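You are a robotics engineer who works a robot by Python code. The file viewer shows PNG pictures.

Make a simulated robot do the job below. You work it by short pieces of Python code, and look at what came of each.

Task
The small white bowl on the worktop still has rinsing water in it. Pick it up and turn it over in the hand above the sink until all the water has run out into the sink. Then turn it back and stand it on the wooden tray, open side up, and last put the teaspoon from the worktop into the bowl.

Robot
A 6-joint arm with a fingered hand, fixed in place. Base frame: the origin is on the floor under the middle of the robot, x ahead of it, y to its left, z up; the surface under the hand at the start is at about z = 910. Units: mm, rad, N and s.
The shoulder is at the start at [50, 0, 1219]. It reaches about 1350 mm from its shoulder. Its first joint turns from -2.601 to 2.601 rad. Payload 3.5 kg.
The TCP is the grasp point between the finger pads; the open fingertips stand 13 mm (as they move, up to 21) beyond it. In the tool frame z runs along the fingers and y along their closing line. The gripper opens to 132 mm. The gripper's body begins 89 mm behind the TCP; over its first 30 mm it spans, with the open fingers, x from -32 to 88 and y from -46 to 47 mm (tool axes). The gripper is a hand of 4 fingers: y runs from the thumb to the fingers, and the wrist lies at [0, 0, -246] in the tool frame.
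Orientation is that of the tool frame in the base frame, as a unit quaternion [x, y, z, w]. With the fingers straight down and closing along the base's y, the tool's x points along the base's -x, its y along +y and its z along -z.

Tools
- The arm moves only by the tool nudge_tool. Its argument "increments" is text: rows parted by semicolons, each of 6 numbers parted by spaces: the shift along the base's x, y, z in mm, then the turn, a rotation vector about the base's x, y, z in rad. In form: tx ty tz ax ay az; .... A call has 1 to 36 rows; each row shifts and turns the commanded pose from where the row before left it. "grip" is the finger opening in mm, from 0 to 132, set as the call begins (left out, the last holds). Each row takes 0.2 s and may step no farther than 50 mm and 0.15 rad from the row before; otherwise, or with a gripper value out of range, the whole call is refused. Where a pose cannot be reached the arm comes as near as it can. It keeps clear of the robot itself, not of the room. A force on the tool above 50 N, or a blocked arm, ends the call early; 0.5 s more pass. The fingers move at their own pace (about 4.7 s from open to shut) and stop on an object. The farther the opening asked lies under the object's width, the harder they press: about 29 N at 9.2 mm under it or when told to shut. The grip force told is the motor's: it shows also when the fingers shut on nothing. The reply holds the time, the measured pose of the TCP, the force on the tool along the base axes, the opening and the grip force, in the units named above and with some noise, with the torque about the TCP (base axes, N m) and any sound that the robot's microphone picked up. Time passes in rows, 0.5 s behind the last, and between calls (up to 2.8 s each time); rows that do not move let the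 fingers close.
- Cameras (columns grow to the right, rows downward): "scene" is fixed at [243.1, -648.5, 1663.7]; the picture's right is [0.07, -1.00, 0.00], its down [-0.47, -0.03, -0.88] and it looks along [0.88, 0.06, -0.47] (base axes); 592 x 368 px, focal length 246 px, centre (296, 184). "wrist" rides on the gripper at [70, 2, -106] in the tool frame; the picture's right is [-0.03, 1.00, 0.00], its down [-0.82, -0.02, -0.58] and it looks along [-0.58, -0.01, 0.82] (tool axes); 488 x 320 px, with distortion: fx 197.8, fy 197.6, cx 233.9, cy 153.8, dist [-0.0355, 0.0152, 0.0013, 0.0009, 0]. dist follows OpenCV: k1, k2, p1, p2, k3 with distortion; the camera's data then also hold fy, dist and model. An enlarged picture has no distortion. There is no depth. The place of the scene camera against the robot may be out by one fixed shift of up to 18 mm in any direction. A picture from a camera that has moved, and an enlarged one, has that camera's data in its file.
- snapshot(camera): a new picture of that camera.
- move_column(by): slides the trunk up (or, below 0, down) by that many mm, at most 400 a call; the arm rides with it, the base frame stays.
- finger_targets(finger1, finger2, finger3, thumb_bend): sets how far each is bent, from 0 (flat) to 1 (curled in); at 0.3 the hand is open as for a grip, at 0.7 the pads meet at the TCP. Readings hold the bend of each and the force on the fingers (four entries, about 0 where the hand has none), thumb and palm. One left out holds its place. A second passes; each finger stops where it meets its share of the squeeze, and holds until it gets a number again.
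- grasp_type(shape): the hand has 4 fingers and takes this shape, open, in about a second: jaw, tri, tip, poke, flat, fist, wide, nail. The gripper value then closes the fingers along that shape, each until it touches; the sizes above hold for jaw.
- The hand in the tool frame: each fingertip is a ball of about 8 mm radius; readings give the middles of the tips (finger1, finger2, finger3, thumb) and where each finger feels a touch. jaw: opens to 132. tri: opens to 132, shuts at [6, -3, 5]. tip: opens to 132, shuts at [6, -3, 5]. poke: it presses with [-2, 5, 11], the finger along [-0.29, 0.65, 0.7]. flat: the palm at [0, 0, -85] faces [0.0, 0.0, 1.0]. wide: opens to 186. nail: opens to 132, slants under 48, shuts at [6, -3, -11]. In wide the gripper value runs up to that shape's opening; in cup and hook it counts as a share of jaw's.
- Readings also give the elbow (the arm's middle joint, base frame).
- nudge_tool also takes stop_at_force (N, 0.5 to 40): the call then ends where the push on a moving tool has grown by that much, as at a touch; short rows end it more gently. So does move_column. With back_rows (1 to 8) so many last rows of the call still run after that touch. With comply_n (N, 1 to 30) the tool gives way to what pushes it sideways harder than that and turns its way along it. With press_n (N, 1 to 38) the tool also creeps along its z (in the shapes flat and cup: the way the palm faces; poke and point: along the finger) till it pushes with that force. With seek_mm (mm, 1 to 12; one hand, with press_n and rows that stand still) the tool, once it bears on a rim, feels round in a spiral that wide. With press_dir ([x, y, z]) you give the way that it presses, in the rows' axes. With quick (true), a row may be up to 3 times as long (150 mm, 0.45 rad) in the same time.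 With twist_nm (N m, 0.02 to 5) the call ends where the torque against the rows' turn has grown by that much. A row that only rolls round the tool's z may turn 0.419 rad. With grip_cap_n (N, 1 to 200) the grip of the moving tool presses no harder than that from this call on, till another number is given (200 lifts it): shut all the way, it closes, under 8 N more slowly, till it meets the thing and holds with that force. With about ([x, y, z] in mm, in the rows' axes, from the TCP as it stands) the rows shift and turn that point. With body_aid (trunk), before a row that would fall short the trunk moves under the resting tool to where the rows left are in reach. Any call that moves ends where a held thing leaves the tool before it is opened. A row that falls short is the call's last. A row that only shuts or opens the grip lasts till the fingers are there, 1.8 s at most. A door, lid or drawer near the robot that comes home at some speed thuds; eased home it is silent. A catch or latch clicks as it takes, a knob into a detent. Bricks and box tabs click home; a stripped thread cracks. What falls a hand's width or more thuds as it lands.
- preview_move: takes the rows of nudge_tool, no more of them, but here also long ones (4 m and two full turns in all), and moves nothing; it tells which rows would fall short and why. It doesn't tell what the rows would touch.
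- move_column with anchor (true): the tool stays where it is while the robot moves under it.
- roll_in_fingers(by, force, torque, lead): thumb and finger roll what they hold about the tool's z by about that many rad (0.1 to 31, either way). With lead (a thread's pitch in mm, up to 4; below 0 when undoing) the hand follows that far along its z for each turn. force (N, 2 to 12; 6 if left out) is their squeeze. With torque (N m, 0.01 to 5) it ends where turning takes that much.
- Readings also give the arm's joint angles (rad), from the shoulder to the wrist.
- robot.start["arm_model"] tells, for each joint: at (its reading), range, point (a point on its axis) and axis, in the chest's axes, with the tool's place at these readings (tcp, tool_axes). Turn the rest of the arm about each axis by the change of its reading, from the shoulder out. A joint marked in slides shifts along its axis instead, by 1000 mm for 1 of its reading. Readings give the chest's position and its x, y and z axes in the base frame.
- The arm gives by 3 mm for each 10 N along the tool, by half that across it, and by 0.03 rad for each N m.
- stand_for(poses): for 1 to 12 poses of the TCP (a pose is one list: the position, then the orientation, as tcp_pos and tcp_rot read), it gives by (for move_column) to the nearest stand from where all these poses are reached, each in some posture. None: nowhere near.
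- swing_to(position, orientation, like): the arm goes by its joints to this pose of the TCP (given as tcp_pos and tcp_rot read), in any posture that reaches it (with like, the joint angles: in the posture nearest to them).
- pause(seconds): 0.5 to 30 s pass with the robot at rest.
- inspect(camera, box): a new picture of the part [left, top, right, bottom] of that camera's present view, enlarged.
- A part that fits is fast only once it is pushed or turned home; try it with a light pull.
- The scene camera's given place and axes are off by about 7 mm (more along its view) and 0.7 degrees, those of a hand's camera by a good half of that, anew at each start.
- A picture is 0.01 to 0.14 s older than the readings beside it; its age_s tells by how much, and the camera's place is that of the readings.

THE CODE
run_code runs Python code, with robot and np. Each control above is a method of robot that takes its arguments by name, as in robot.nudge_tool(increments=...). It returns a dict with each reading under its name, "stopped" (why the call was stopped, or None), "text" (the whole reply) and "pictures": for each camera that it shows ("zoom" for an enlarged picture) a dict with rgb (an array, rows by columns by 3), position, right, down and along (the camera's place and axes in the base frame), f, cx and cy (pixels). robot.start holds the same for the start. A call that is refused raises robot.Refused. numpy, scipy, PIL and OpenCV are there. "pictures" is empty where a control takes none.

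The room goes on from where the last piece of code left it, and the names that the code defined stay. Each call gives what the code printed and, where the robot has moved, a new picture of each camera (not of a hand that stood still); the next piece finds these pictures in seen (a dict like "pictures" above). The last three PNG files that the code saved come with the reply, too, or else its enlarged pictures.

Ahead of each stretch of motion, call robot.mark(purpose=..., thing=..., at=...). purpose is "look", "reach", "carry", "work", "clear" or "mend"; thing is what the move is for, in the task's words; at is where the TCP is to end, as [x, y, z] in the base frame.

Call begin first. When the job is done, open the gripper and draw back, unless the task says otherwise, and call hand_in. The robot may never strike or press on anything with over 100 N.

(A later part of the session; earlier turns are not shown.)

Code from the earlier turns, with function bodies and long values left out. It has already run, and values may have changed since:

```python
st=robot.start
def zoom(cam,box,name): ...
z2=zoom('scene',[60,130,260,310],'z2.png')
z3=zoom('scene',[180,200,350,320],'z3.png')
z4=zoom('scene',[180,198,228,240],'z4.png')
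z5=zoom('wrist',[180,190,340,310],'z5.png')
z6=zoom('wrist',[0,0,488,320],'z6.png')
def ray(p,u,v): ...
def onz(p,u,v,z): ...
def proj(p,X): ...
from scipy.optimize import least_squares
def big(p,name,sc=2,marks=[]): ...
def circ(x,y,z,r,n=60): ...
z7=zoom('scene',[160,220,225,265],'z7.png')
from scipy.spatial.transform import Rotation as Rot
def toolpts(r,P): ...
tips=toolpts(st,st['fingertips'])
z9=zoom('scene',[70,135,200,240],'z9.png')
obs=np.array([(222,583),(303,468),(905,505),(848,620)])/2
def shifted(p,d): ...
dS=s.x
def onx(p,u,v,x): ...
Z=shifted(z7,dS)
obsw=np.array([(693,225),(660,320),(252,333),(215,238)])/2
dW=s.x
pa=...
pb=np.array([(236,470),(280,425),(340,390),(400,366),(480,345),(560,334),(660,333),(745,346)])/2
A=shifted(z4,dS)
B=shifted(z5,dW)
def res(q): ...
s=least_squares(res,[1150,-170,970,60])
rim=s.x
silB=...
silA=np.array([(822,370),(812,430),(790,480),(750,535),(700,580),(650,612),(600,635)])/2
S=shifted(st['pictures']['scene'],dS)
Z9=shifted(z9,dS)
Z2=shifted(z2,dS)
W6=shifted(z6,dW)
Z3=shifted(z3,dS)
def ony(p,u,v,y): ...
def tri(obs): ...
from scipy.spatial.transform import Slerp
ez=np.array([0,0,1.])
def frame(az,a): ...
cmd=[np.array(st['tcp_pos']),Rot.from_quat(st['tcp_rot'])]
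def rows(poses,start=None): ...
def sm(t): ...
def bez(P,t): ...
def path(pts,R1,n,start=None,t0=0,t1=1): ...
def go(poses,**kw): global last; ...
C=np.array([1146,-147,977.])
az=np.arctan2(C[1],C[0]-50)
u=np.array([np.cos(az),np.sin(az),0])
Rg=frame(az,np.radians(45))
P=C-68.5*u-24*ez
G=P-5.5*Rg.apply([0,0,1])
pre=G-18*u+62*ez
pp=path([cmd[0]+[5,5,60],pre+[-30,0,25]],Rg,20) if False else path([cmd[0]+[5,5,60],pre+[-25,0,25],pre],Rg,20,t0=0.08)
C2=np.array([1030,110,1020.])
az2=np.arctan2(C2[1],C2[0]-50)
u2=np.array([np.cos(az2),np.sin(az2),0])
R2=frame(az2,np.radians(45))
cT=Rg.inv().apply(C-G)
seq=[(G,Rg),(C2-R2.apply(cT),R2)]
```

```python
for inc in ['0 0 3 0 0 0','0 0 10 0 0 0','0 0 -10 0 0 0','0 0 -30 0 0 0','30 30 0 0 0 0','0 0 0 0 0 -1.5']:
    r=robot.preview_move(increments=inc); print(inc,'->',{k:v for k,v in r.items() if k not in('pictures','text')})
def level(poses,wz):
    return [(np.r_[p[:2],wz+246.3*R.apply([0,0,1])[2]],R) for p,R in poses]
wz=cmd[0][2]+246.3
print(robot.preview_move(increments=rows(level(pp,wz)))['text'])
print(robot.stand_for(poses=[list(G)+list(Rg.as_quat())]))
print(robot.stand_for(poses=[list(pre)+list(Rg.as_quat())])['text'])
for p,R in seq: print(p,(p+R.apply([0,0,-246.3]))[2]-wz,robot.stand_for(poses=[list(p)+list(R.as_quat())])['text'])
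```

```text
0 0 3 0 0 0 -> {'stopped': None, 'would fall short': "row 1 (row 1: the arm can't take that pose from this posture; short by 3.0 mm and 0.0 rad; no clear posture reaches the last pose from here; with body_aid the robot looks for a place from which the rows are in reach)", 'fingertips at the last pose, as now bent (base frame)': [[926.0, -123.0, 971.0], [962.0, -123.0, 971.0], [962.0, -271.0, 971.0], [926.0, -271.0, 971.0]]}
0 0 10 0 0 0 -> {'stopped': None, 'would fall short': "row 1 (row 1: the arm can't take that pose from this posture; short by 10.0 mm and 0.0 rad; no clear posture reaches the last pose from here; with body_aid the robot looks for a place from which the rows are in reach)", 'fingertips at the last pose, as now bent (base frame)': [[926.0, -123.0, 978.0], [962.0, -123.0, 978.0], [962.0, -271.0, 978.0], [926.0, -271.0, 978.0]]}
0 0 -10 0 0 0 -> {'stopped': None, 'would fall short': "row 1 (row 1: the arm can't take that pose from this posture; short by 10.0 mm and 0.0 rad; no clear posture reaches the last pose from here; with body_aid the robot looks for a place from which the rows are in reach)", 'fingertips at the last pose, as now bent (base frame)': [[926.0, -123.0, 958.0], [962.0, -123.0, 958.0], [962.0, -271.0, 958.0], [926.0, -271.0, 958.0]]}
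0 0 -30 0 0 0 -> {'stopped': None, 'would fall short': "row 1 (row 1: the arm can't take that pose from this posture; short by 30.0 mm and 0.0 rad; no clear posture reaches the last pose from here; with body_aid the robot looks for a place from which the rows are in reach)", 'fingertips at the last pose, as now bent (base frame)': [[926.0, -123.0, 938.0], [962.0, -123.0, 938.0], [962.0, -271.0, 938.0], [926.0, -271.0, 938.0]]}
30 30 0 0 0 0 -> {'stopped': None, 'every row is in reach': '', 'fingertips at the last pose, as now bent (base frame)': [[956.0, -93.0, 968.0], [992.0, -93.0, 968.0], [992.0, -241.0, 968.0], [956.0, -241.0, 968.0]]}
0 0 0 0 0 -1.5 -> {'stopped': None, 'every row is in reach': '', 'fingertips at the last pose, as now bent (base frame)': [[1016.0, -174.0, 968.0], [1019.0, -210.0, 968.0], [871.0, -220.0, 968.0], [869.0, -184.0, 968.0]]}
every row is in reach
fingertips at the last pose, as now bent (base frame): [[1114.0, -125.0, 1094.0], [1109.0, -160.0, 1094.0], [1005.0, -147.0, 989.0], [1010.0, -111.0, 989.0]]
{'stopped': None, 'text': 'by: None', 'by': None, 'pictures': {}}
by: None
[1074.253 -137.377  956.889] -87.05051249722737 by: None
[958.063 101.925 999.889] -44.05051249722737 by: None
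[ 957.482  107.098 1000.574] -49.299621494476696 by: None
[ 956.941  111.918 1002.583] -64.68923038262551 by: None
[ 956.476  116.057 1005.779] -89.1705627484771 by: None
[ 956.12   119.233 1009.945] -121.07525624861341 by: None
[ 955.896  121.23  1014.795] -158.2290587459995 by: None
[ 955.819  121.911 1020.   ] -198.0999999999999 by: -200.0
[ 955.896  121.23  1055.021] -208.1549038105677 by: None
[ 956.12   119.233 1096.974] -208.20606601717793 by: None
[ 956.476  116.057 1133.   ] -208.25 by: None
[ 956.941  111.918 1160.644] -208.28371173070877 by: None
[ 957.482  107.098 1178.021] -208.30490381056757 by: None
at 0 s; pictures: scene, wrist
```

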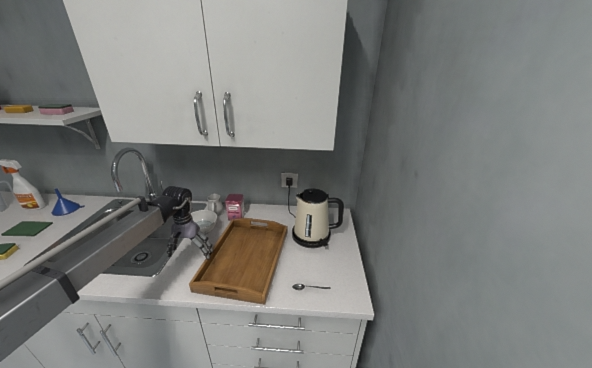

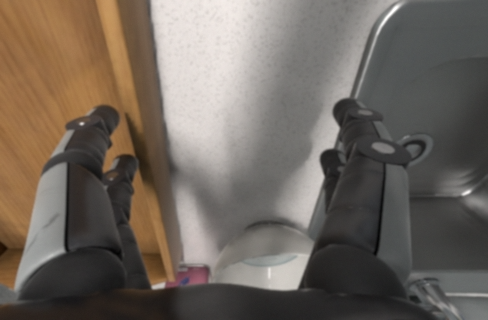

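```python
p0,R0=cmd; n=20; pp=[]
for i in range(1,n+1):
    t=i/n; s_=0.5*sm(t)+0.5*np.sin(t*np.pi/2)
    xy=bez([p0,[940,-125,0],[985,-125,0],pre],s_)
    a=np.radians(45)*sm(t/0.9)
    yaw=np.pi/2+(az-np.pi/2)*sm(t/0.95)
    R=Rot.from_rotvec(np.cross(u,ez)*a)*frame(yaw,0)
    pp.append((xy,R))
pp=level(pp,wz)
print((pp[-1][1]*Rg.inv()).magnitude())
for i,(p,R) in enumerate(pp):
    w=max(42,132-28*0.2*(i+1))/2+8; zt=13-8*((w-41)/33)**2
    T=p+R.apply([[18,w,zt],[-18,w,zt],[-18,-w,zt],[18,-w,zt]])
    print(i,p.round(),T.round()[[1,2,3]].tolist())
r=robot.preview_move(increments=rows(pp)); print(r['text'])
if 'every row is in reach' in r and (pp[-1][1]*Rg.inv()).magnitude()<1e-3:
    robot.mark(purpose='reach',thing='small white bowl',at=G.round(1).tolist())
    go(pp,grip=42)
```

```text
1.2719202621569003e-16
0 [ 944. -188.  972.] [[963.0, -117.0, 966.0], [961.0, -259.0, 966.0], [925.0, -259.0, 965.0]]
1 [ 944. -179.  972.] [[966.0, -111.0, 965.0], [959.0, -248.0, 965.0], [923.0, -246.0, 964.0]]
2 [ 946. -170.  972.] [[971.0, -106.0, 965.0], [957.0, -237.0, 965.0], [921.0, -233.0, 963.0]]
3 [ 948. -161.  973.] [[978.0, -103.0, 966.0], [954.0, -226.0, 965.0], [919.0, -219.0, 961.0]]
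4 [ 951. -153.  974.] [[987.0, -101.0, 968.0], [953.0, -216.0, 965.0], [918.0, -206.0, 960.0]]
5 [ 956. -146.  977.] [[996.0, -101.0, 973.0], [952.0, -206.0, 966.0], [920.0, -192.0, 959.0]]
6 [ 962. -141.  980.] [[1006.0, -103.0, 979.0], [953.0, -198.0, 968.0], [923.0, -180.0, 959.0]]
7 [ 969. -137.  985.] [[1016.0, -107.0, 987.0], [956.0, -189.0, 970.0], [929.0, -168.0, 960.0]]
8 [ 977. -134.  991.] [[1025.0, -112.0, 996.0], [961.0, -182.0, 973.0], [937.0, -157.0, 962.0]]
9 [ 985. -132.  997.] [[1034.0, -118.0, 1006.0], [967.0, -175.0, 977.0], [948.0, -147.0, 966.0]]
10 [ 995. -131. 1005.] [[1042.0, -125.0, 1016.0], [976.0, -169.0, 982.0], [961.0, -138.0, 971.0]]
11 [1005. -130. 1012.] [[1049.0, -132.0, 1026.0], [985.0, -164.0, 987.0], [975.0, -131.0, 977.0]]
12 [1014. -131. 1020.] [[1055.0, -138.0, 1035.0], [996.0, -160.0, 993.0], [989.0, -125.0, 985.0]]
13 [1024. -131. 1028.] [[1060.0, -143.0, 1042.0], [1007.0, -156.0, 1000.0], [1003.0, -121.0, 993.0]]
14 [1033. -132. 1034.] [[1065.0, -148.0, 1048.0], [1017.0, -154.0, 1006.0], [1017.0, -118.0, 1002.0]]
15 [1041. -133. 1039.] [[1069.0, -151.0, 1052.0], [1026.0, -152.0, 1012.0], [1028.0, -117.0, 1009.0]]
16 [1047. -134. 1043.] [[1074.0, -154.0, 1055.0], [1033.0, -152.0, 1015.0], [1036.0, -116.0, 1013.0]]
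17 [1052. -134. 1044.] [[1079.0, -156.0, 1056.0], [1038.0, -151.0, 1015.0], [1042.0, -115.0, 1015.0]]
18 [1055. -135. 1044.] [[1082.0, -157.0, 1056.0], [1041.0, -151.0, 1015.0], [1046.0, -115.0, 1015.0]]
19 [1056. -135. 1044.] [[1083.0, -157.0, 1056.0], [1042.0, -151.0, 1015.0], [1047.0, -116.0, 1015.0]]
every row is in reach
fingertips at the last pose, as now bent (base frame): [[1114.0, -125.0, 1094.0], [1109.0, -160.0, 1094.0], [1005.0, -146.0, 989.0], [1010.0, -111.0, 989.0]]
time_s: 4.5
tcp_pos: [1056.2, -135.7, 1044.5]
tcp_rot: [0.696, 0.608, 0.25, 0.289]
contact_force: [0.3, -0.2, -0.6]
wrist_torque: [0.01, 0.0, -0.02]
width: 41.5
finger_force: 0.0
shape: jaw
bend: [0.58, 0.58, 0.58, 0.57]
finger forces: [0.1, 0.0, 0.1, 0.0, 0.0, 0.0]
fingertips: [[18.2, 28.5, 5.5], [-18.0, 28.2, 5.4], [-18.1, -28.2, 5.4], [18.2, -28.3, 4.9]]
joint angles: [0.133, 0.0, 0.155, 0.206, -0.005, -0.785, 0.003]
elbow: [784.2, -101.4, 1218.4]
joints allow a turn about the tool's z of: [2.967, -2.967]
trunk travel left (down, up): [-884.0, 86.0]
chest position: [-1.3, -0.7, 1219.8]
chest axes: [[1.0, 0.0, 0.0], [0.0, 1.0, 0.0001], [0.0, -0.0001, 1.0]]
stopped None cmd [1056.413 -134.984 1043.94 ] [0.695 0.608 0.252 0.288]
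at 4 s; pictures: scene, wrist
```

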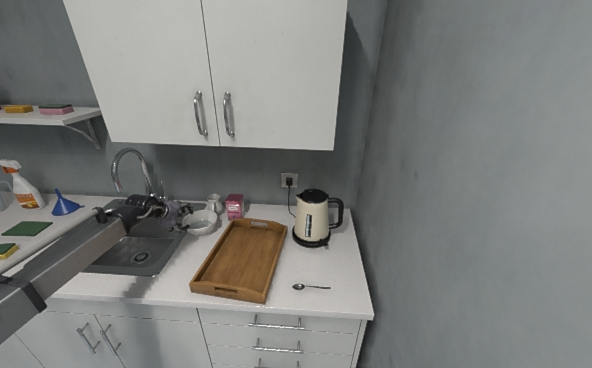

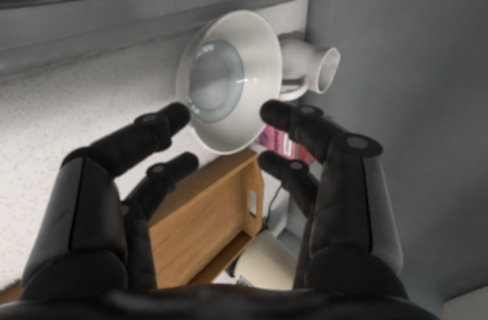

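```python
r1=last
w1=zoom('wrist',[130,0,350,190],'w1.png'); s1=zoom('scene',[155,192,227,242],'s1.png')
dWt=Rot.from_quat(st['tcp_rot']).inv().apply(dW)
def wc(p,r): return shifted(p,Rot.from_quat(r['tcp_rot']).apply(dWt))
t1=toolpts(r1,r1['fingertips'])
big(wc(w1,r1),'a.png',3,[circ(*rim),t1]); big(shifted(s1,dS),'b.png',2,[circ(*rim),t1])
```

```text
w1.png (321, 488, 3) {'position': array([ 992.6,  -55.5, 1122.1]), 'right': array([ 0.696, -0.119,  0.708]), 'down': array([-0.53 , -0.75 ,  0.395]), 'along': array([ 0.484, -0.65 , -0.586]), 'f': 326.8, 'cx': 234.0, 'cy': 260.6, 'age_s': 0.047}
s1.png (368, 592, 3) {'position': array([ 243.1, -648.5, 1663.7]), 'right': array([ 0.067, -0.998,  0.   ]), 'down': array([-0.466, -0.032, -0.884]), 'along': array([ 0.882,  0.06 , -0.467]), 'f': 1809.3, 'cx': 1068.8, 'cy': -58.9, 'age_s': 0.036}
at 4 s; pictures: s1.png, a.png, b.png
```

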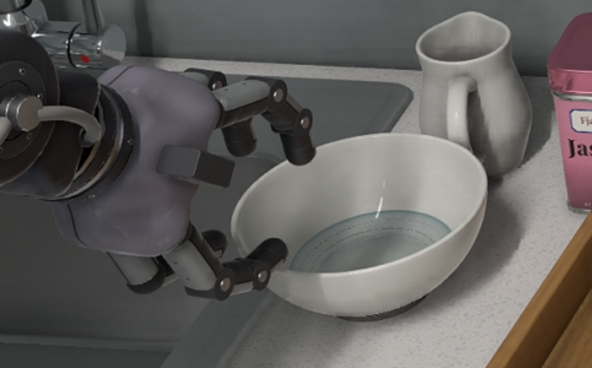

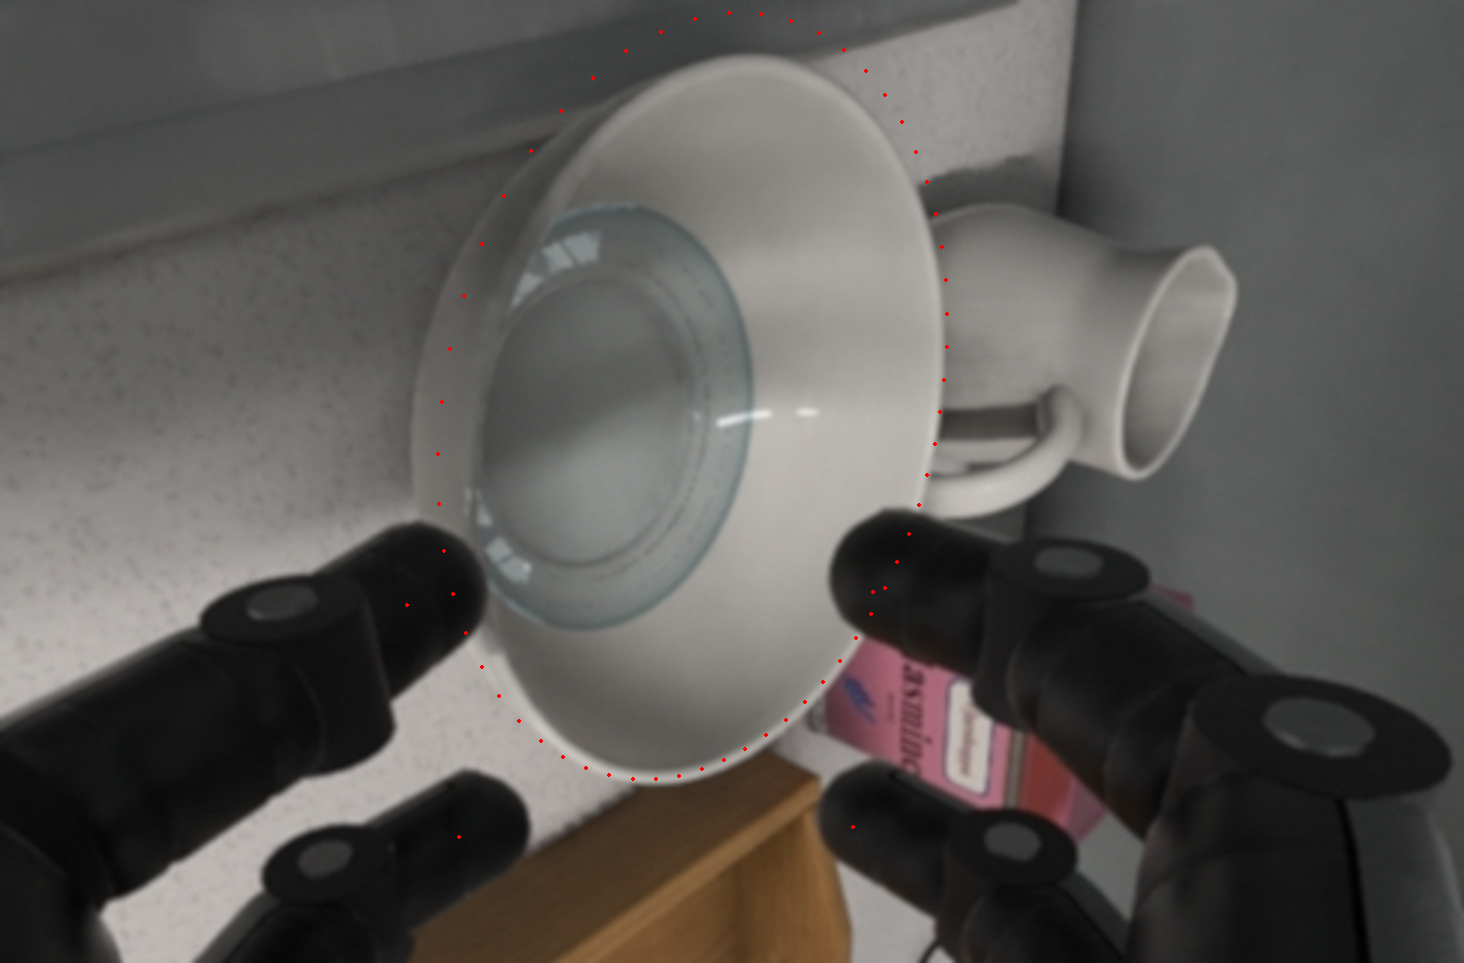

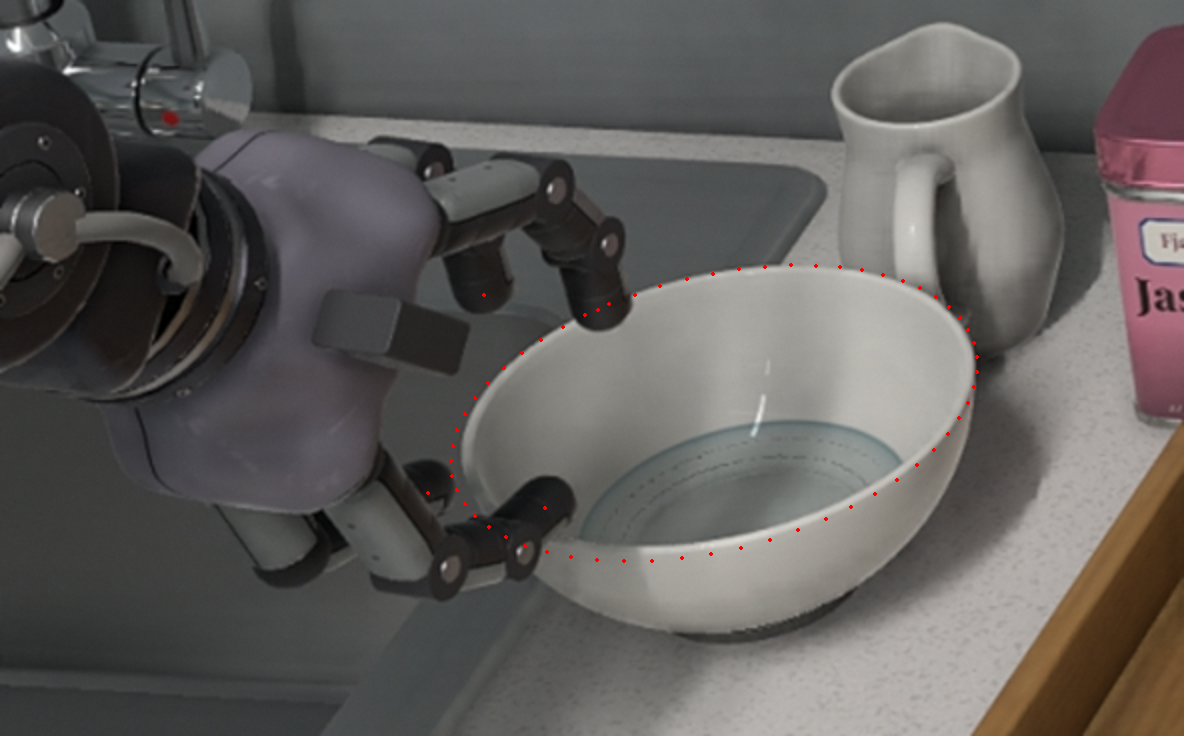

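```python
def corr(p,d,w,R=None):
    if R is not None: d=R.apply(d); w=R.apply(w)
    q=dict(p); Q=Rot.from_rotvec(w); q['position']=np.array(p['position'])+d
    for k in('right','down','along'): q[k]=Q.apply(p[k])
    return q
Rs=Rot.from_quat(st['tcp_rot']); R1=Rot.from_quat(r1['tcp_rot'])
rimw=np.array([(750,55),(820,76),(880,135),(920,205),(942,300),(944,380),(928,480),(840,665),(780,735),(720,772),(660,785),(600,773),(540,730),(495,660),(466,500),(472,400),(497,300),(545,195),(610,115),(680,67)])/3
rims=np.array([(461,450),(475,405),(520,360),(560,332),(660,288),(730,271),(810,264),(880,274),(940,302),(968,335),(976,370),(955,422),(900,475),(830,512),(750,539),(670,552),(600,550)])/2
tw1=np.array([(893,572),(868,815),(478,822),(425,583)])/3
ts1=np.array([(483,286),(601,303),(548,505),(428,487)])/2
def res(q):
    x,y,z,r=q[:4]; ds,ws,dw,ww=q[4:7],q[7:10],q[10:13],q[13:16]; out=[]
    for p,pts,sg in((corr(s1,ds,ws),rims,1.5),(corr(w1,dw,ww,R1),rimw,1),(corr(z5,dw,ww,Rs),pb,1.5)):
        for a,b in pts:
            X=onz(p,a,b,z); out.append((np.hypot(X[0]-x,X[1]-y)-r)/sg)
    out+=list((proj(corr(z7,ds,ws),tips)-obs).ravel()/4)
    out+=list((proj(corr(s1,ds,ws),t1)-ts1).ravel()/2)
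    out+=list((proj(corr(z6,dw,ww,Rs),tips)-obsw).ravel()/2)
    out+=list((proj(corr(w1,dw,ww,R1),t1)-tw1).ravel()/2)
    return np.r_[out,ds/10,ws/0.008,dw/3,ww/0.005]
s=least_squares(res,np.r_[rim,np.zeros(12)],x_scale=np.r_[[1]*7,[.001]*3,[1]*3,[.001]*3]); q=s.x; print(q[:4],q[4:7],q[7:10]*57.3,q[10:13],q[13:]*57.3); print(s.fun.round(1)); print(np.sqrt(np.diag(np.linalg.inv(s.jac.T@s.jac)))[:4])
cal=q.copy()
def sc(p): return corr(p,cal[4:7],cal[7:10])
def wc(p,r): return corr(p,cal[10:13],cal[13:16],Rot.from_quat(r['tcp_rot']))
big(wc(w1,r1),'a.png',3,[circ(*q[:4]),t1]); big(sc(s1),'b.png',2,[circ(*q[:4]),t1,circ(q[0],q[1],910,33)])
big(wc(z5,st),'c.png',2,[circ(*q[:4]),circ(q[0],q[1],910,33)])
silS=np.array([(974,400),(965,460),(940,510),(900,555),(850,592),(780,620),(700,634),(630,626),(570,603)])/2
for z in range(910,982,6):
    print(z,[round(float(min(np.hypot(*(onz(p,a,b,z)[:2]-q[:2])) for a,b in sil)),1) for p,sil in((sc(s1),silS),(wc(z5,st),silB))])
```

```text
[1144.658 -150.255  978.343   74.542] [ 16.027   7.345 -13.52 ] [-0.538  0.054 -0.103] [-3.419  3.563  0.588] [-0.299  0.172 -0.001]
[ 0.8  1.  -0.1 -0.3 -0.4 -0.1  0.5  0.1 -0.2 -0.2  0.2  0.2  0.3 -0.1
  0.   0.2 -0.1  0.2 -0.5 -1.5 -0.7  0.2  0.8  0.6 -1.3  0.7  0.7  0.3
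 -0.3 -0.6 -0.5 -0.9 -0.4 -0.1  0.5  0.6  0.8  0.5 -0.3 -0.6 -0.3  0.1
  0.4  0.6  0.2  0.5 -0.7 -0.2  0.7  0.  -0.2 -0.4 -1.1  0.4  0.8 -0.4
  0.6 -0.6 -0.2 -0.1  0.1  1.  -0.7  1.7 -1.7  1.8 -2.1  1.9 -0.8 -0.8
  0.9 -0.5 -0.  -0.9  0.5 -0.3  1.5  1.6  0.7 -1.4 -1.2  0.1 -0.2 -1.1
  1.2  0.2 -1.   0.6 -0. ]
[0.983 0.521 0.819 0.392]
910 [25.3, 25.5]
916 [33.3, 34.0]
922 [41.3, 42.2]
928 [49.3, 49.6]
934 [56.7, 56.2]
940 [62.3, 61.0]
946 [66.4, 64.6]
952 [69.2, 68.3]
958 [72.1, 70.5]
964 [72.2, 73.0]
970 [73.4, 74.5]
976 [75.6, 75.8]
at 4 s; pictures: a.png, b.png, c.png
```

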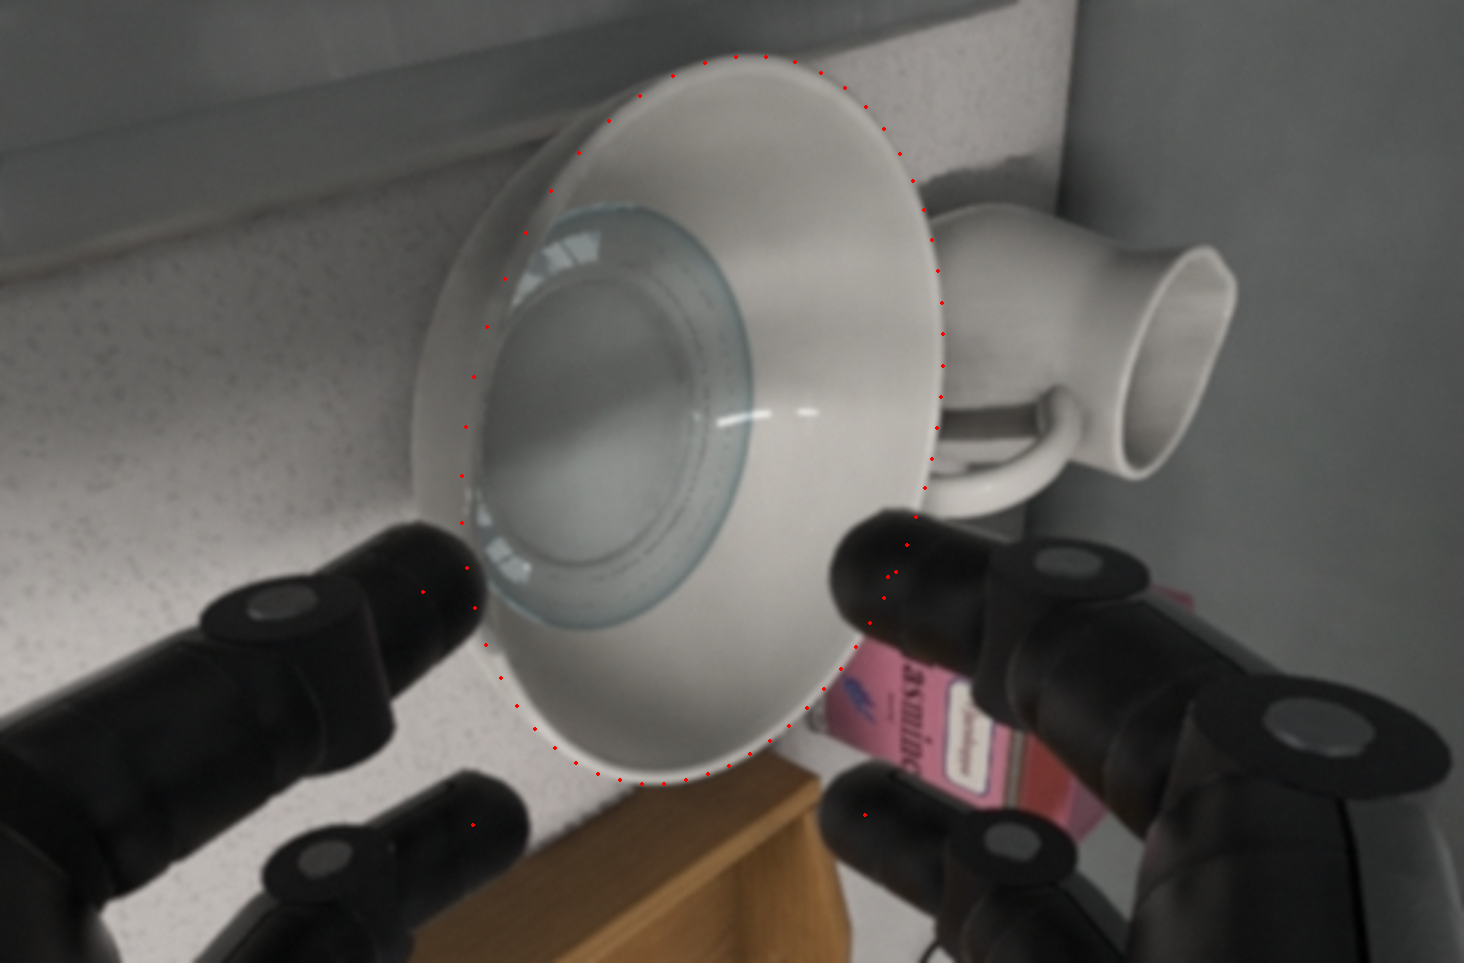

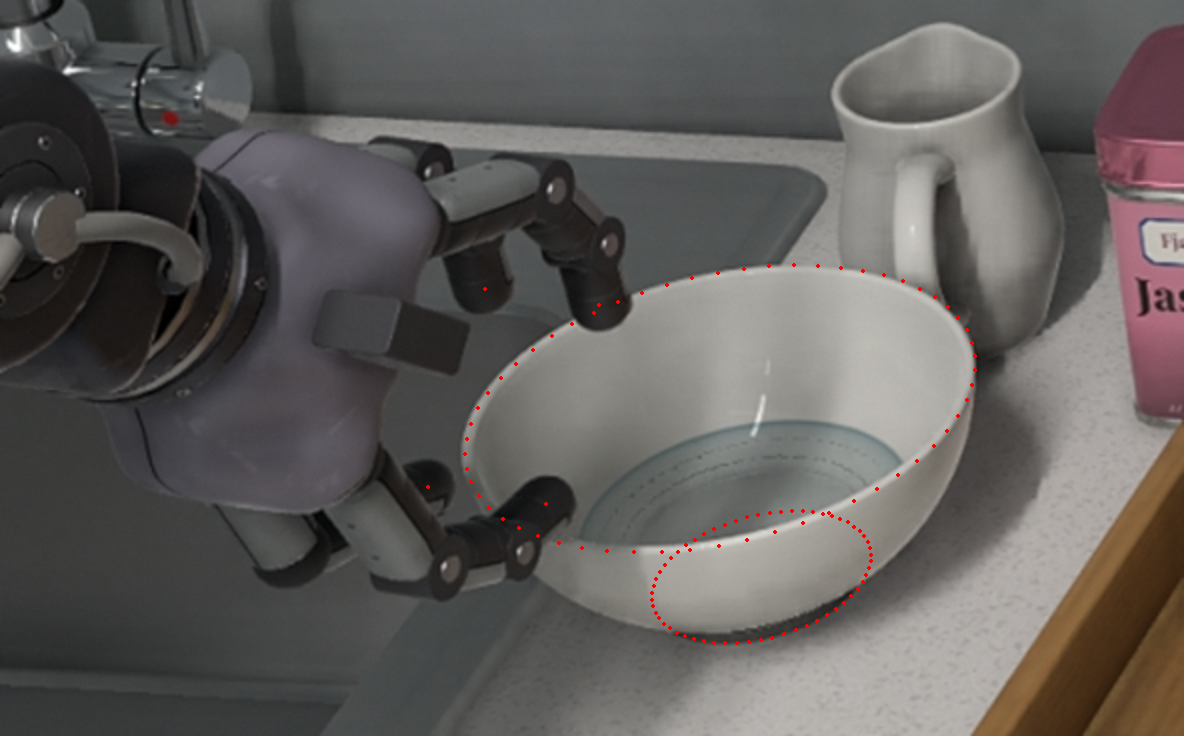

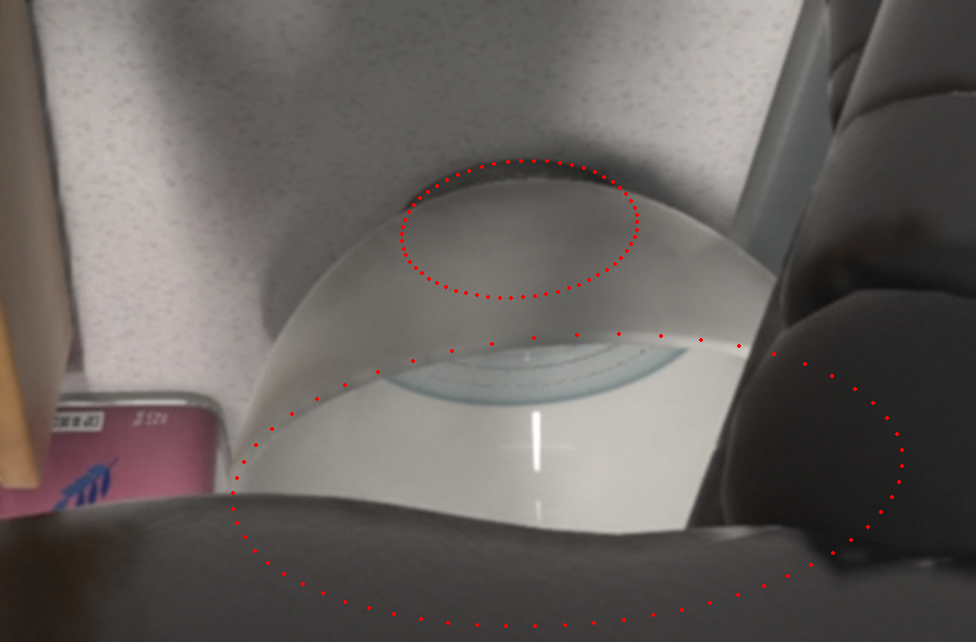

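```python
C=q[:3].copy(); RB=q[3]
P=C-64.3*u-24.3*ez; G=P-5.4*Rg.apply([0,0,1]); print(G)
robot.mark(purpose='reach',thing='small white bowl',at=G.round(1).tolist())
top=np.r_[G[:2],cmd[0][2]]
pp=path([top,top,np.r_[G[:2],1018]],Rg,7)
go(pp);
```

```text
[1077.144 -141.2    957.861]
time_s: 5.5
tcp_pos: [1073.9, -138.7, 1044.4]
tcp_rot: [0.695, 0.608, 0.251, 0.289]
contact_force: [-0.3, 0.3, 0.8]
wrist_torque: [-0.03, -0.01, 0.03]
width: 41.5
finger_force: 0.0
shape: jaw
bend: [0.58, 0.58, 0.58, 0.57]
finger forces: [0.1, 0.0, 0.1, 0.0, 0.0, 0.0]
fingertips: [[18.2, 28.5, 5.5], [-18.0, 28.2, 5.4], [-18.1, -28.2, 5.4], [18.2, -28.3, 4.9]]
joint angles: [0.134, 0.0, 0.164, 0.213, -0.002, -0.785, 0.0]
elbow: [797.9, -103.8, 1218.3]
out of reach, approached as far as the arm can: row 4 (row 4: the arm can't take that pose from this posture; short by 6.0 mm and 0.0 rad)
joints allow a turn about the tool's z of: [2.967, -2.967]
trunk travel left (down, up): [-884.0, 86.0]
chest position: [-1.2, -0.6, 1219.8]
chest axes: [[1.0, 0.0, -0.0001], [0.0, 1.0, 0.0], [0.0001, 0.0, 1.0]]
stopped None cmd [1077.144 -141.2   1018.   ] [0.695 0.608 0.252 0.288]
at 6 s; pictures: scene, wrist
```

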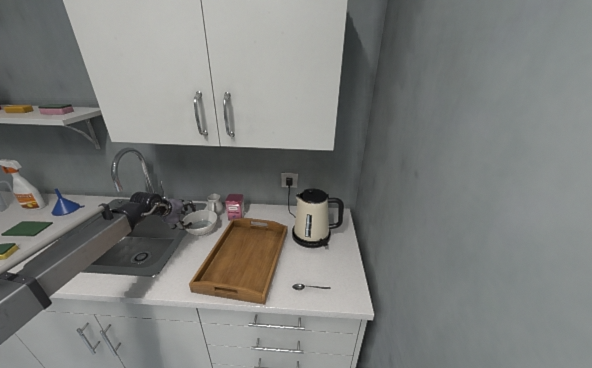

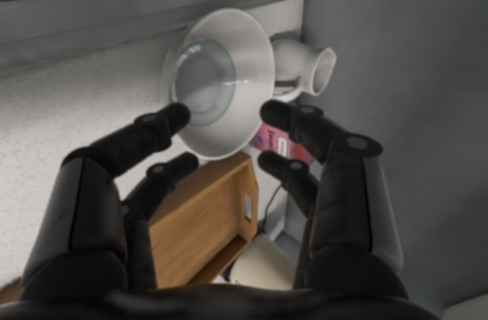

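```python
cmd[:]=[np.r_[pp[3][0][:2],1044.2],Rg]; print(cmd[0])
def col(by,**kw):
    global last
    z0=last['tcp_pos'][2]
    last=robot.move_column(by=float(by),**kw)
    cmd[0]=cmd[0]+[0,0,by if not last['stopped'] else last['tcp_pos'][2]-z0]
    print(last['text']); print('stopped',last['stopped'],'cmd',cmd[0])
    return last
col(G[2]-cmd[0][2])
print(robot.preview_move(increments='0 0 0 0 0 0')['text'])
w2=zoom('wrist',[100,0,380,230],'w2.png'); s2=zoom('scene',[155,192,227,242],'s2.png'); r2=last
```

```text
[1075.88  -140.821 1044.2  ]
time_s: 7.0
tcp_pos: [1072.2, -138.2, 958.1]
tcp_rot: [0.696, 0.608, 0.25, 0.288]
contact_force: [0.5, -0.3, 0.1]
wrist_torque: [0.02, 0.05, 0.0]
width: 41.5
finger_force: 0.0
shape: jaw
bend: [0.58, 0.58, 0.58, 0.57]
finger forces: [0.0, 0.0, 0.0, 0.0, 0.0, 0.0]
fingertips: [[18.2, 28.5, 5.5], [-18.0, 28.2, 5.4], [-18.1, -28.2, 5.4], [18.2, -28.3, 4.9]]
joint angles: [0.134, 0.0, 0.164, 0.213, -0.003, -0.787, 0.0]
elbow: [802.6, -103.7, 1131.2]
trunk travel left (down, up): [-798.0, 172.0]
chest position: [0.2, 0.2, 1132.4]
chest axes: [[1.0, 0.0, 0.0], [0.0, 1.0, 0.0], [0.0, 0.0, 1.0]]
stopped None cmd [1075.88  -140.821  957.861]
every row is in reach
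fingertips at the last pose, as now bent (base frame): [[1098.0, -125.0, 974.0], [1093.0, -160.0, 974.0], [1053.0, -155.0, 935.0], [1058.0, -119.0, 934.0]]
w2.png (321, 488, 3) {'position': array([1008.3,  -59.9, 1036. ]), 'right': array([ 0.699, -0.12 ,  0.705]), 'down': array([-0.529, -0.75 ,  0.397]), 'along': array([ 0.481, -0.65 , -0.588]), 'f': 269.7, 'cx': 236.0, 'cy': 215.4, 'age_s': 0.049}
s2.png (368, 592, 3) {'position': array([ 243.1, -648.5, 1663.7]), 'right': array([ 0.067, -0.998,  0.   ]), 'down': array([-0.466, -0.032, -0.884]), 'along': array([ 0.882,  0.06 , -0.467]), 'f': 1809.3, 'cx': 1068.8, 'cy': -58.9, 'age_s': 0.038}
at 7 s; pictures: scene, wrist, w2.png, s2.png
```

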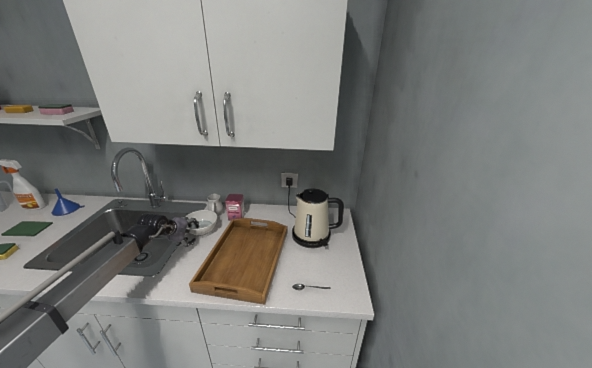

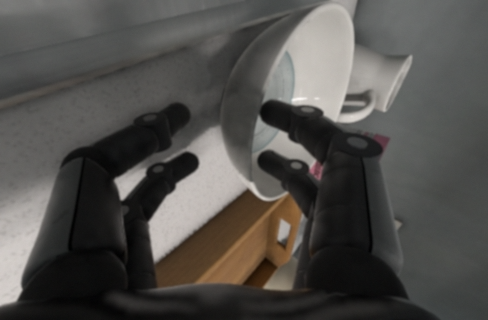

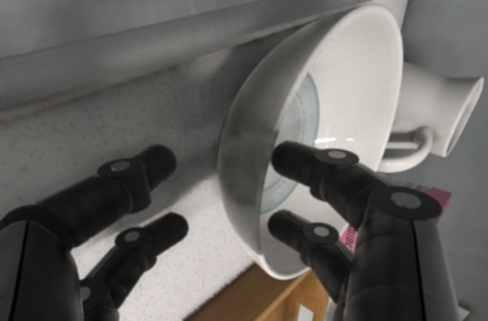

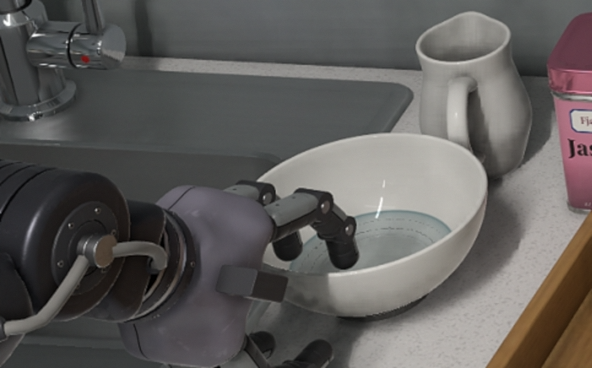

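```python
t2=toolpts(r2,r2['fingertips'])
big(wc(w2,r2),'a.png',3,[circ(*C,RB),t2])
s3=zoom('scene',[10,135,230,290],'s3.png'); big(sc(s3),'b.png',2)
```

```text
s3.png (368, 592, 3) {'position': array([ 243.1, -648.5, 1663.7]), 'right': array([ 0.067, -0.998,  0.   ]), 'down': array([-0.466, -0.032, -0.884]), 'along': array([ 0.882,  0.06 , -0.467]), 'f': 583.7, 'cx': 702.8, 'cy': 116.3, 'age_s': 0.038}
at 7 s; pictures: a.png, s3.png, b.png
```

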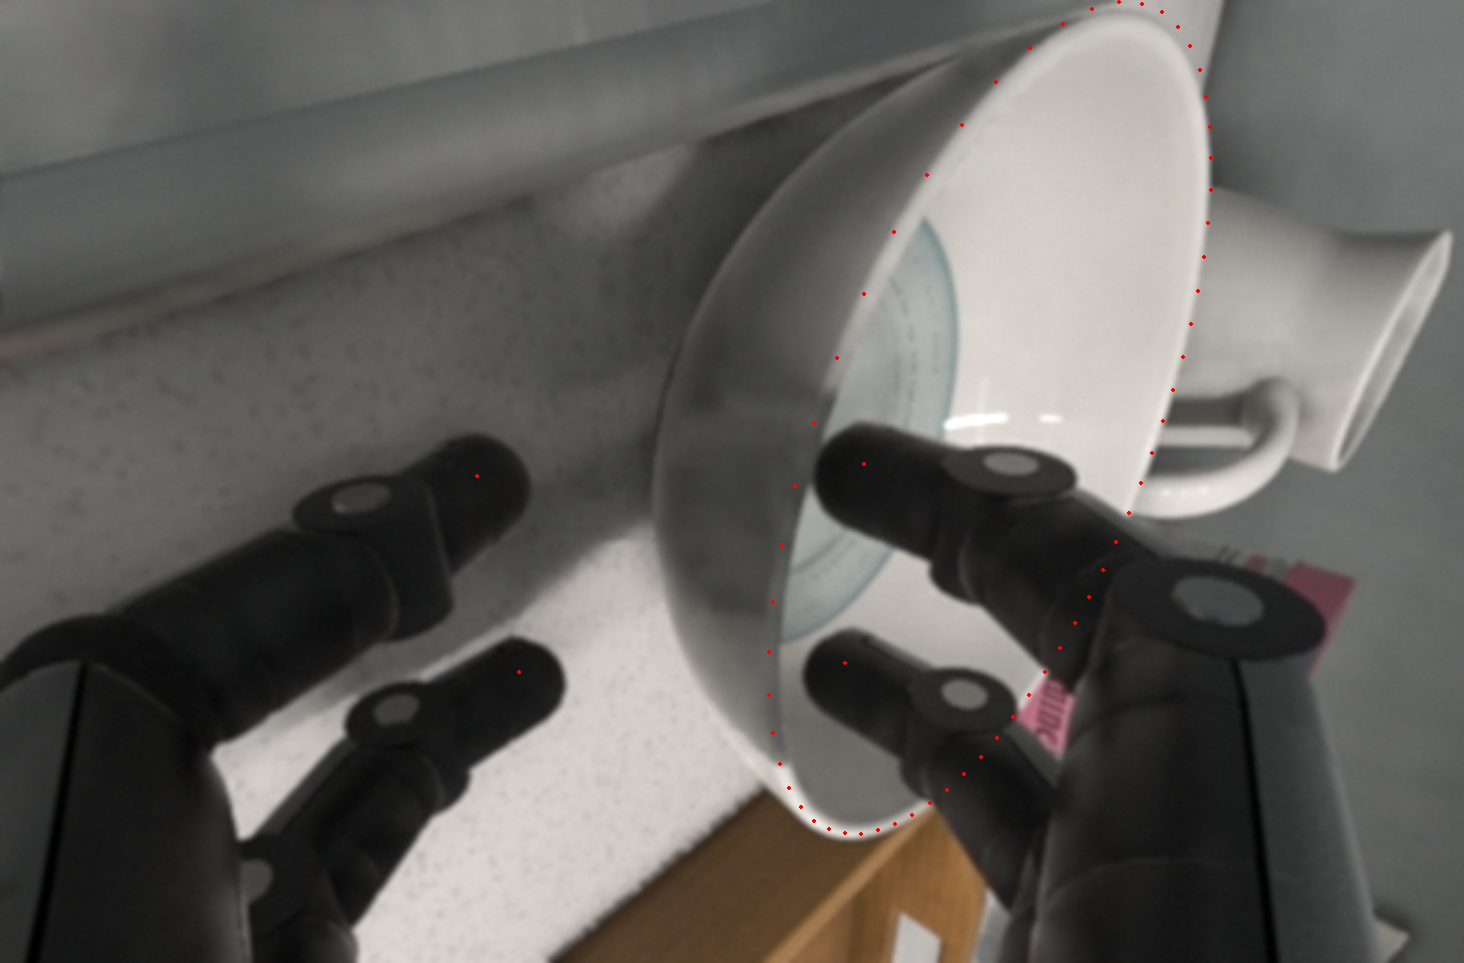

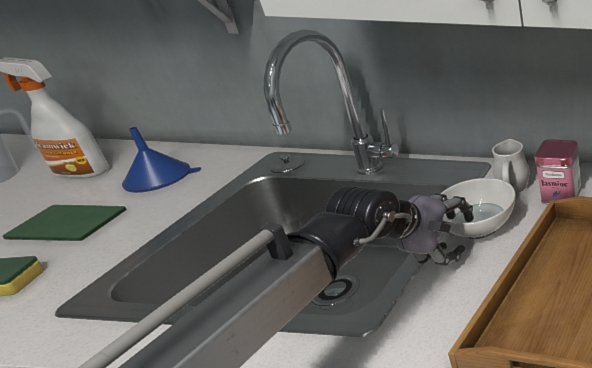

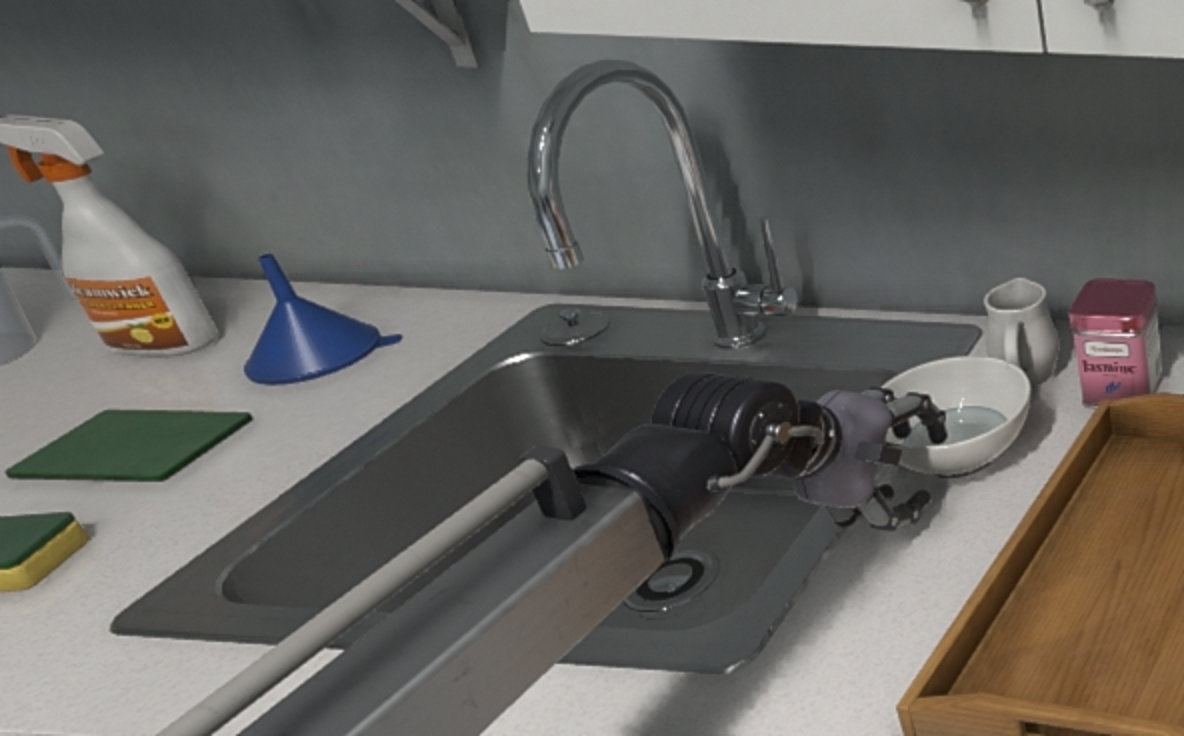

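```python
S3=sc(s3)
print('basin',[onz(S3,a/2,b/2,912).round() for a,b in[(222,598),(225,570),(500,362),(540,351),(700,362),(850,372),(730,622),(600,622),(770,580)]],'tap',onz(S3,738/2,335/2,912))
cmd[0]=np.array([1072.0,-138.6,958.0])
tgt=np.array([1078.0,-142.0,958.0])
go(path([tgt],Rg,3)+[(tgt,Rg)]*9,grip=0)
r3=last; w3=zoom('wrist',[100,0,380,230],'w3.png'); s4=zoom('scene',[155,192,227,242],'s4.png')
```

```text
basin [array([914., 389., 912.]), array([944., 417., 912.]), array([1261.,  418.,  912.]), array([1285.,  390.,  912.]), array([1279.,  200.,  912.]), array([1273.,   27.,  912.]), array([920., -48., 912.]), array([912.,  58., 912.]), array([968., -55., 912.])] tap [1334.355  189.828  912.   ]
time_s: 9.5
tcp_pos: [1078.2, -142.7, 957.8]
tcp_rot: [0.697, 0.609, 0.248, 0.287]
contact_force: [-0.3, -0.7, -0.1]
mean force: [0.04, -0.01, -0.05]
wrist_torque: [-0.01, 0.13, 0.0]
width: 4.9
finger_force: 29.2
shape: jaw
bend: [0.71, 0.71, 0.7, 0.68]
finger forces: [23.3, 23.8, 27.4, 0.0, 25.9, 0.1]
fingertips: [[17.4, 6.6, 5.0], [-17.8, 7.6, 3.4], [-18.1, -7.8, 3.9], [19.0, -7.8, 2.6]]
touch: [[19.2, 1.9, 2.2], [-18.2, 2.9, 1.7], [-14.9, -5.6, 9.2], [17.7, -4.6, 0.4]]
joint angles: [0.138, 0.0, 0.168, 0.216, -0.003, -0.792, 0.0]
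elbow: [807.6, -104.8, 1133.7]
joints allow a turn about the tool's z of: [2.967, -2.967]
trunk travel left (down, up): [-798.0, 172.0]
chest position: [0.4, 0.1, 1132.4]
chest axes: [[1.0, 0.0, -0.0002], [0.0, 1.0, 0.0001], [0.0002, -0.0001, 1.0]]
stopped None cmd [1078. -142.  958.] [0.695 0.608 0.252 0.288]
w3.png (321, 488, 3) {'position': array([1015.4,  -63.3, 1034.6]), 'right': array([ 0.703, -0.12 ,  0.701]), 'down': array([-0.527, -0.75 ,  0.4  ]), 'along': array([ 0.478, -0.651, -0.59 ]), 'f': 269.7, 'cx': 236.0, 'cy': 215.4, 'age_s': 0.04}
s4.png (368, 592, 3) {'position': array([ 243.1, -648.5, 1663.7]), 'right': array([ 0.067, -0.998,  0.   ]), 'down': array([-0.466, -0.032, -0.884]), 'along': array([ 0.882,  0.06 , -0.467]), 'f': 1809.3, 'cx': 1068.8, 'cy': -58.9, 'age_s': 0.029}
at 10 s; pictures: scene, wrist, w3.png, s4.png
```

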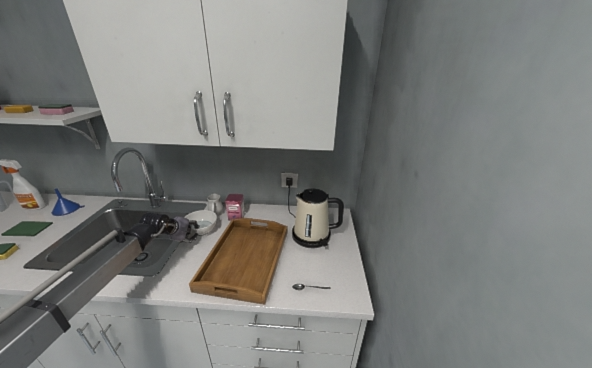

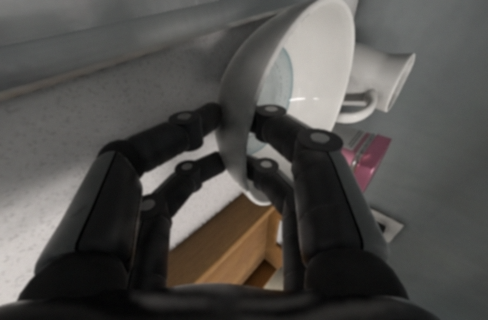

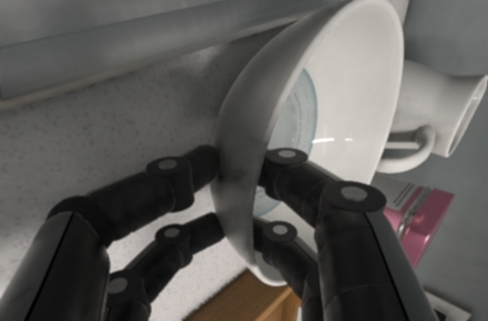

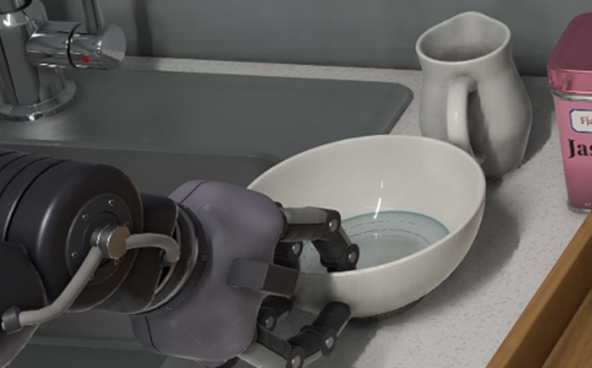

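```python
robot.mark(purpose='carry',thing='small white bowl',at=[985,90,990])
col(32)
r4=last; w4=zoom('wrist',[100,0,380,230],'w4.png'); s5=zoom('scene',[155,192,227,242],'s5.png')
```

```text
time_s: 10.4
tcp_pos: [1078.3, -142.5, 990.6]
tcp_rot: [0.698, 0.609, 0.248, 0.285]
contact_force: [-0.6, -0.1, -4.4]
wrist_torque: [0.03, 0.26, 0.03]
width: 5.2
finger_force: 28.8
shape: jaw
bend: [0.71, 0.71, 0.7, 0.68]
finger forces: [24.2, 25.3, 29.0, 0.0, 26.4, 0.0]
fingertips: [[17.4, 6.6, 5.0], [-17.8, 7.6, 3.4], [-18.1, -7.8, 3.9], [19.1, -6.8, 3.2]]
touch: [[19.4, 3.7, 1.6], [-18.6, 2.8, 1.7], [-15.0, -5.6, 9.6], [17.9, -5.7, 0.7]]
joint angles: [0.138, 0.0, 0.168, 0.218, 0.0, -0.796, -0.003]
elbow: [807.6, -104.4, 1164.8]
trunk travel left (down, up): [-830.0, 140.0]
chest position: [0.9, -1.1, 1167.1]
chest axes: [[1.0, 0.0, -0.0004], [0.0, 1.0, 0.0001], [0.0004, -0.0001, 1.0]]
stopped None cmd [1078. -142.  990.]
w4.png (321, 488, 3) {'position': array([1015.7,  -63.1, 1068.3]), 'right': array([ 0.705, -0.12 ,  0.699]), 'down': array([-0.525, -0.751,  0.401]), 'along': array([ 0.477, -0.649, -0.592]), 'f': 269.7, 'cx': 236.0, 'cy': 215.4, 'age_s': 0.04}
s5.png (368, 592, 3) {'position': array([ 243.1, -648.5, 1663.7]), 'right': array([ 0.067, -0.998,  0.   ]), 'down': array([-0.466, -0.032, -0.884]), 'along': array([ 0.882,  0.06 , -0.467]), 'f': 1809.3, 'cx': 1068.8, 'cy': -58.9, 'age_s': 0.029}
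at 10 s; pictures: scene, wrist, w4.png, s5.png
```

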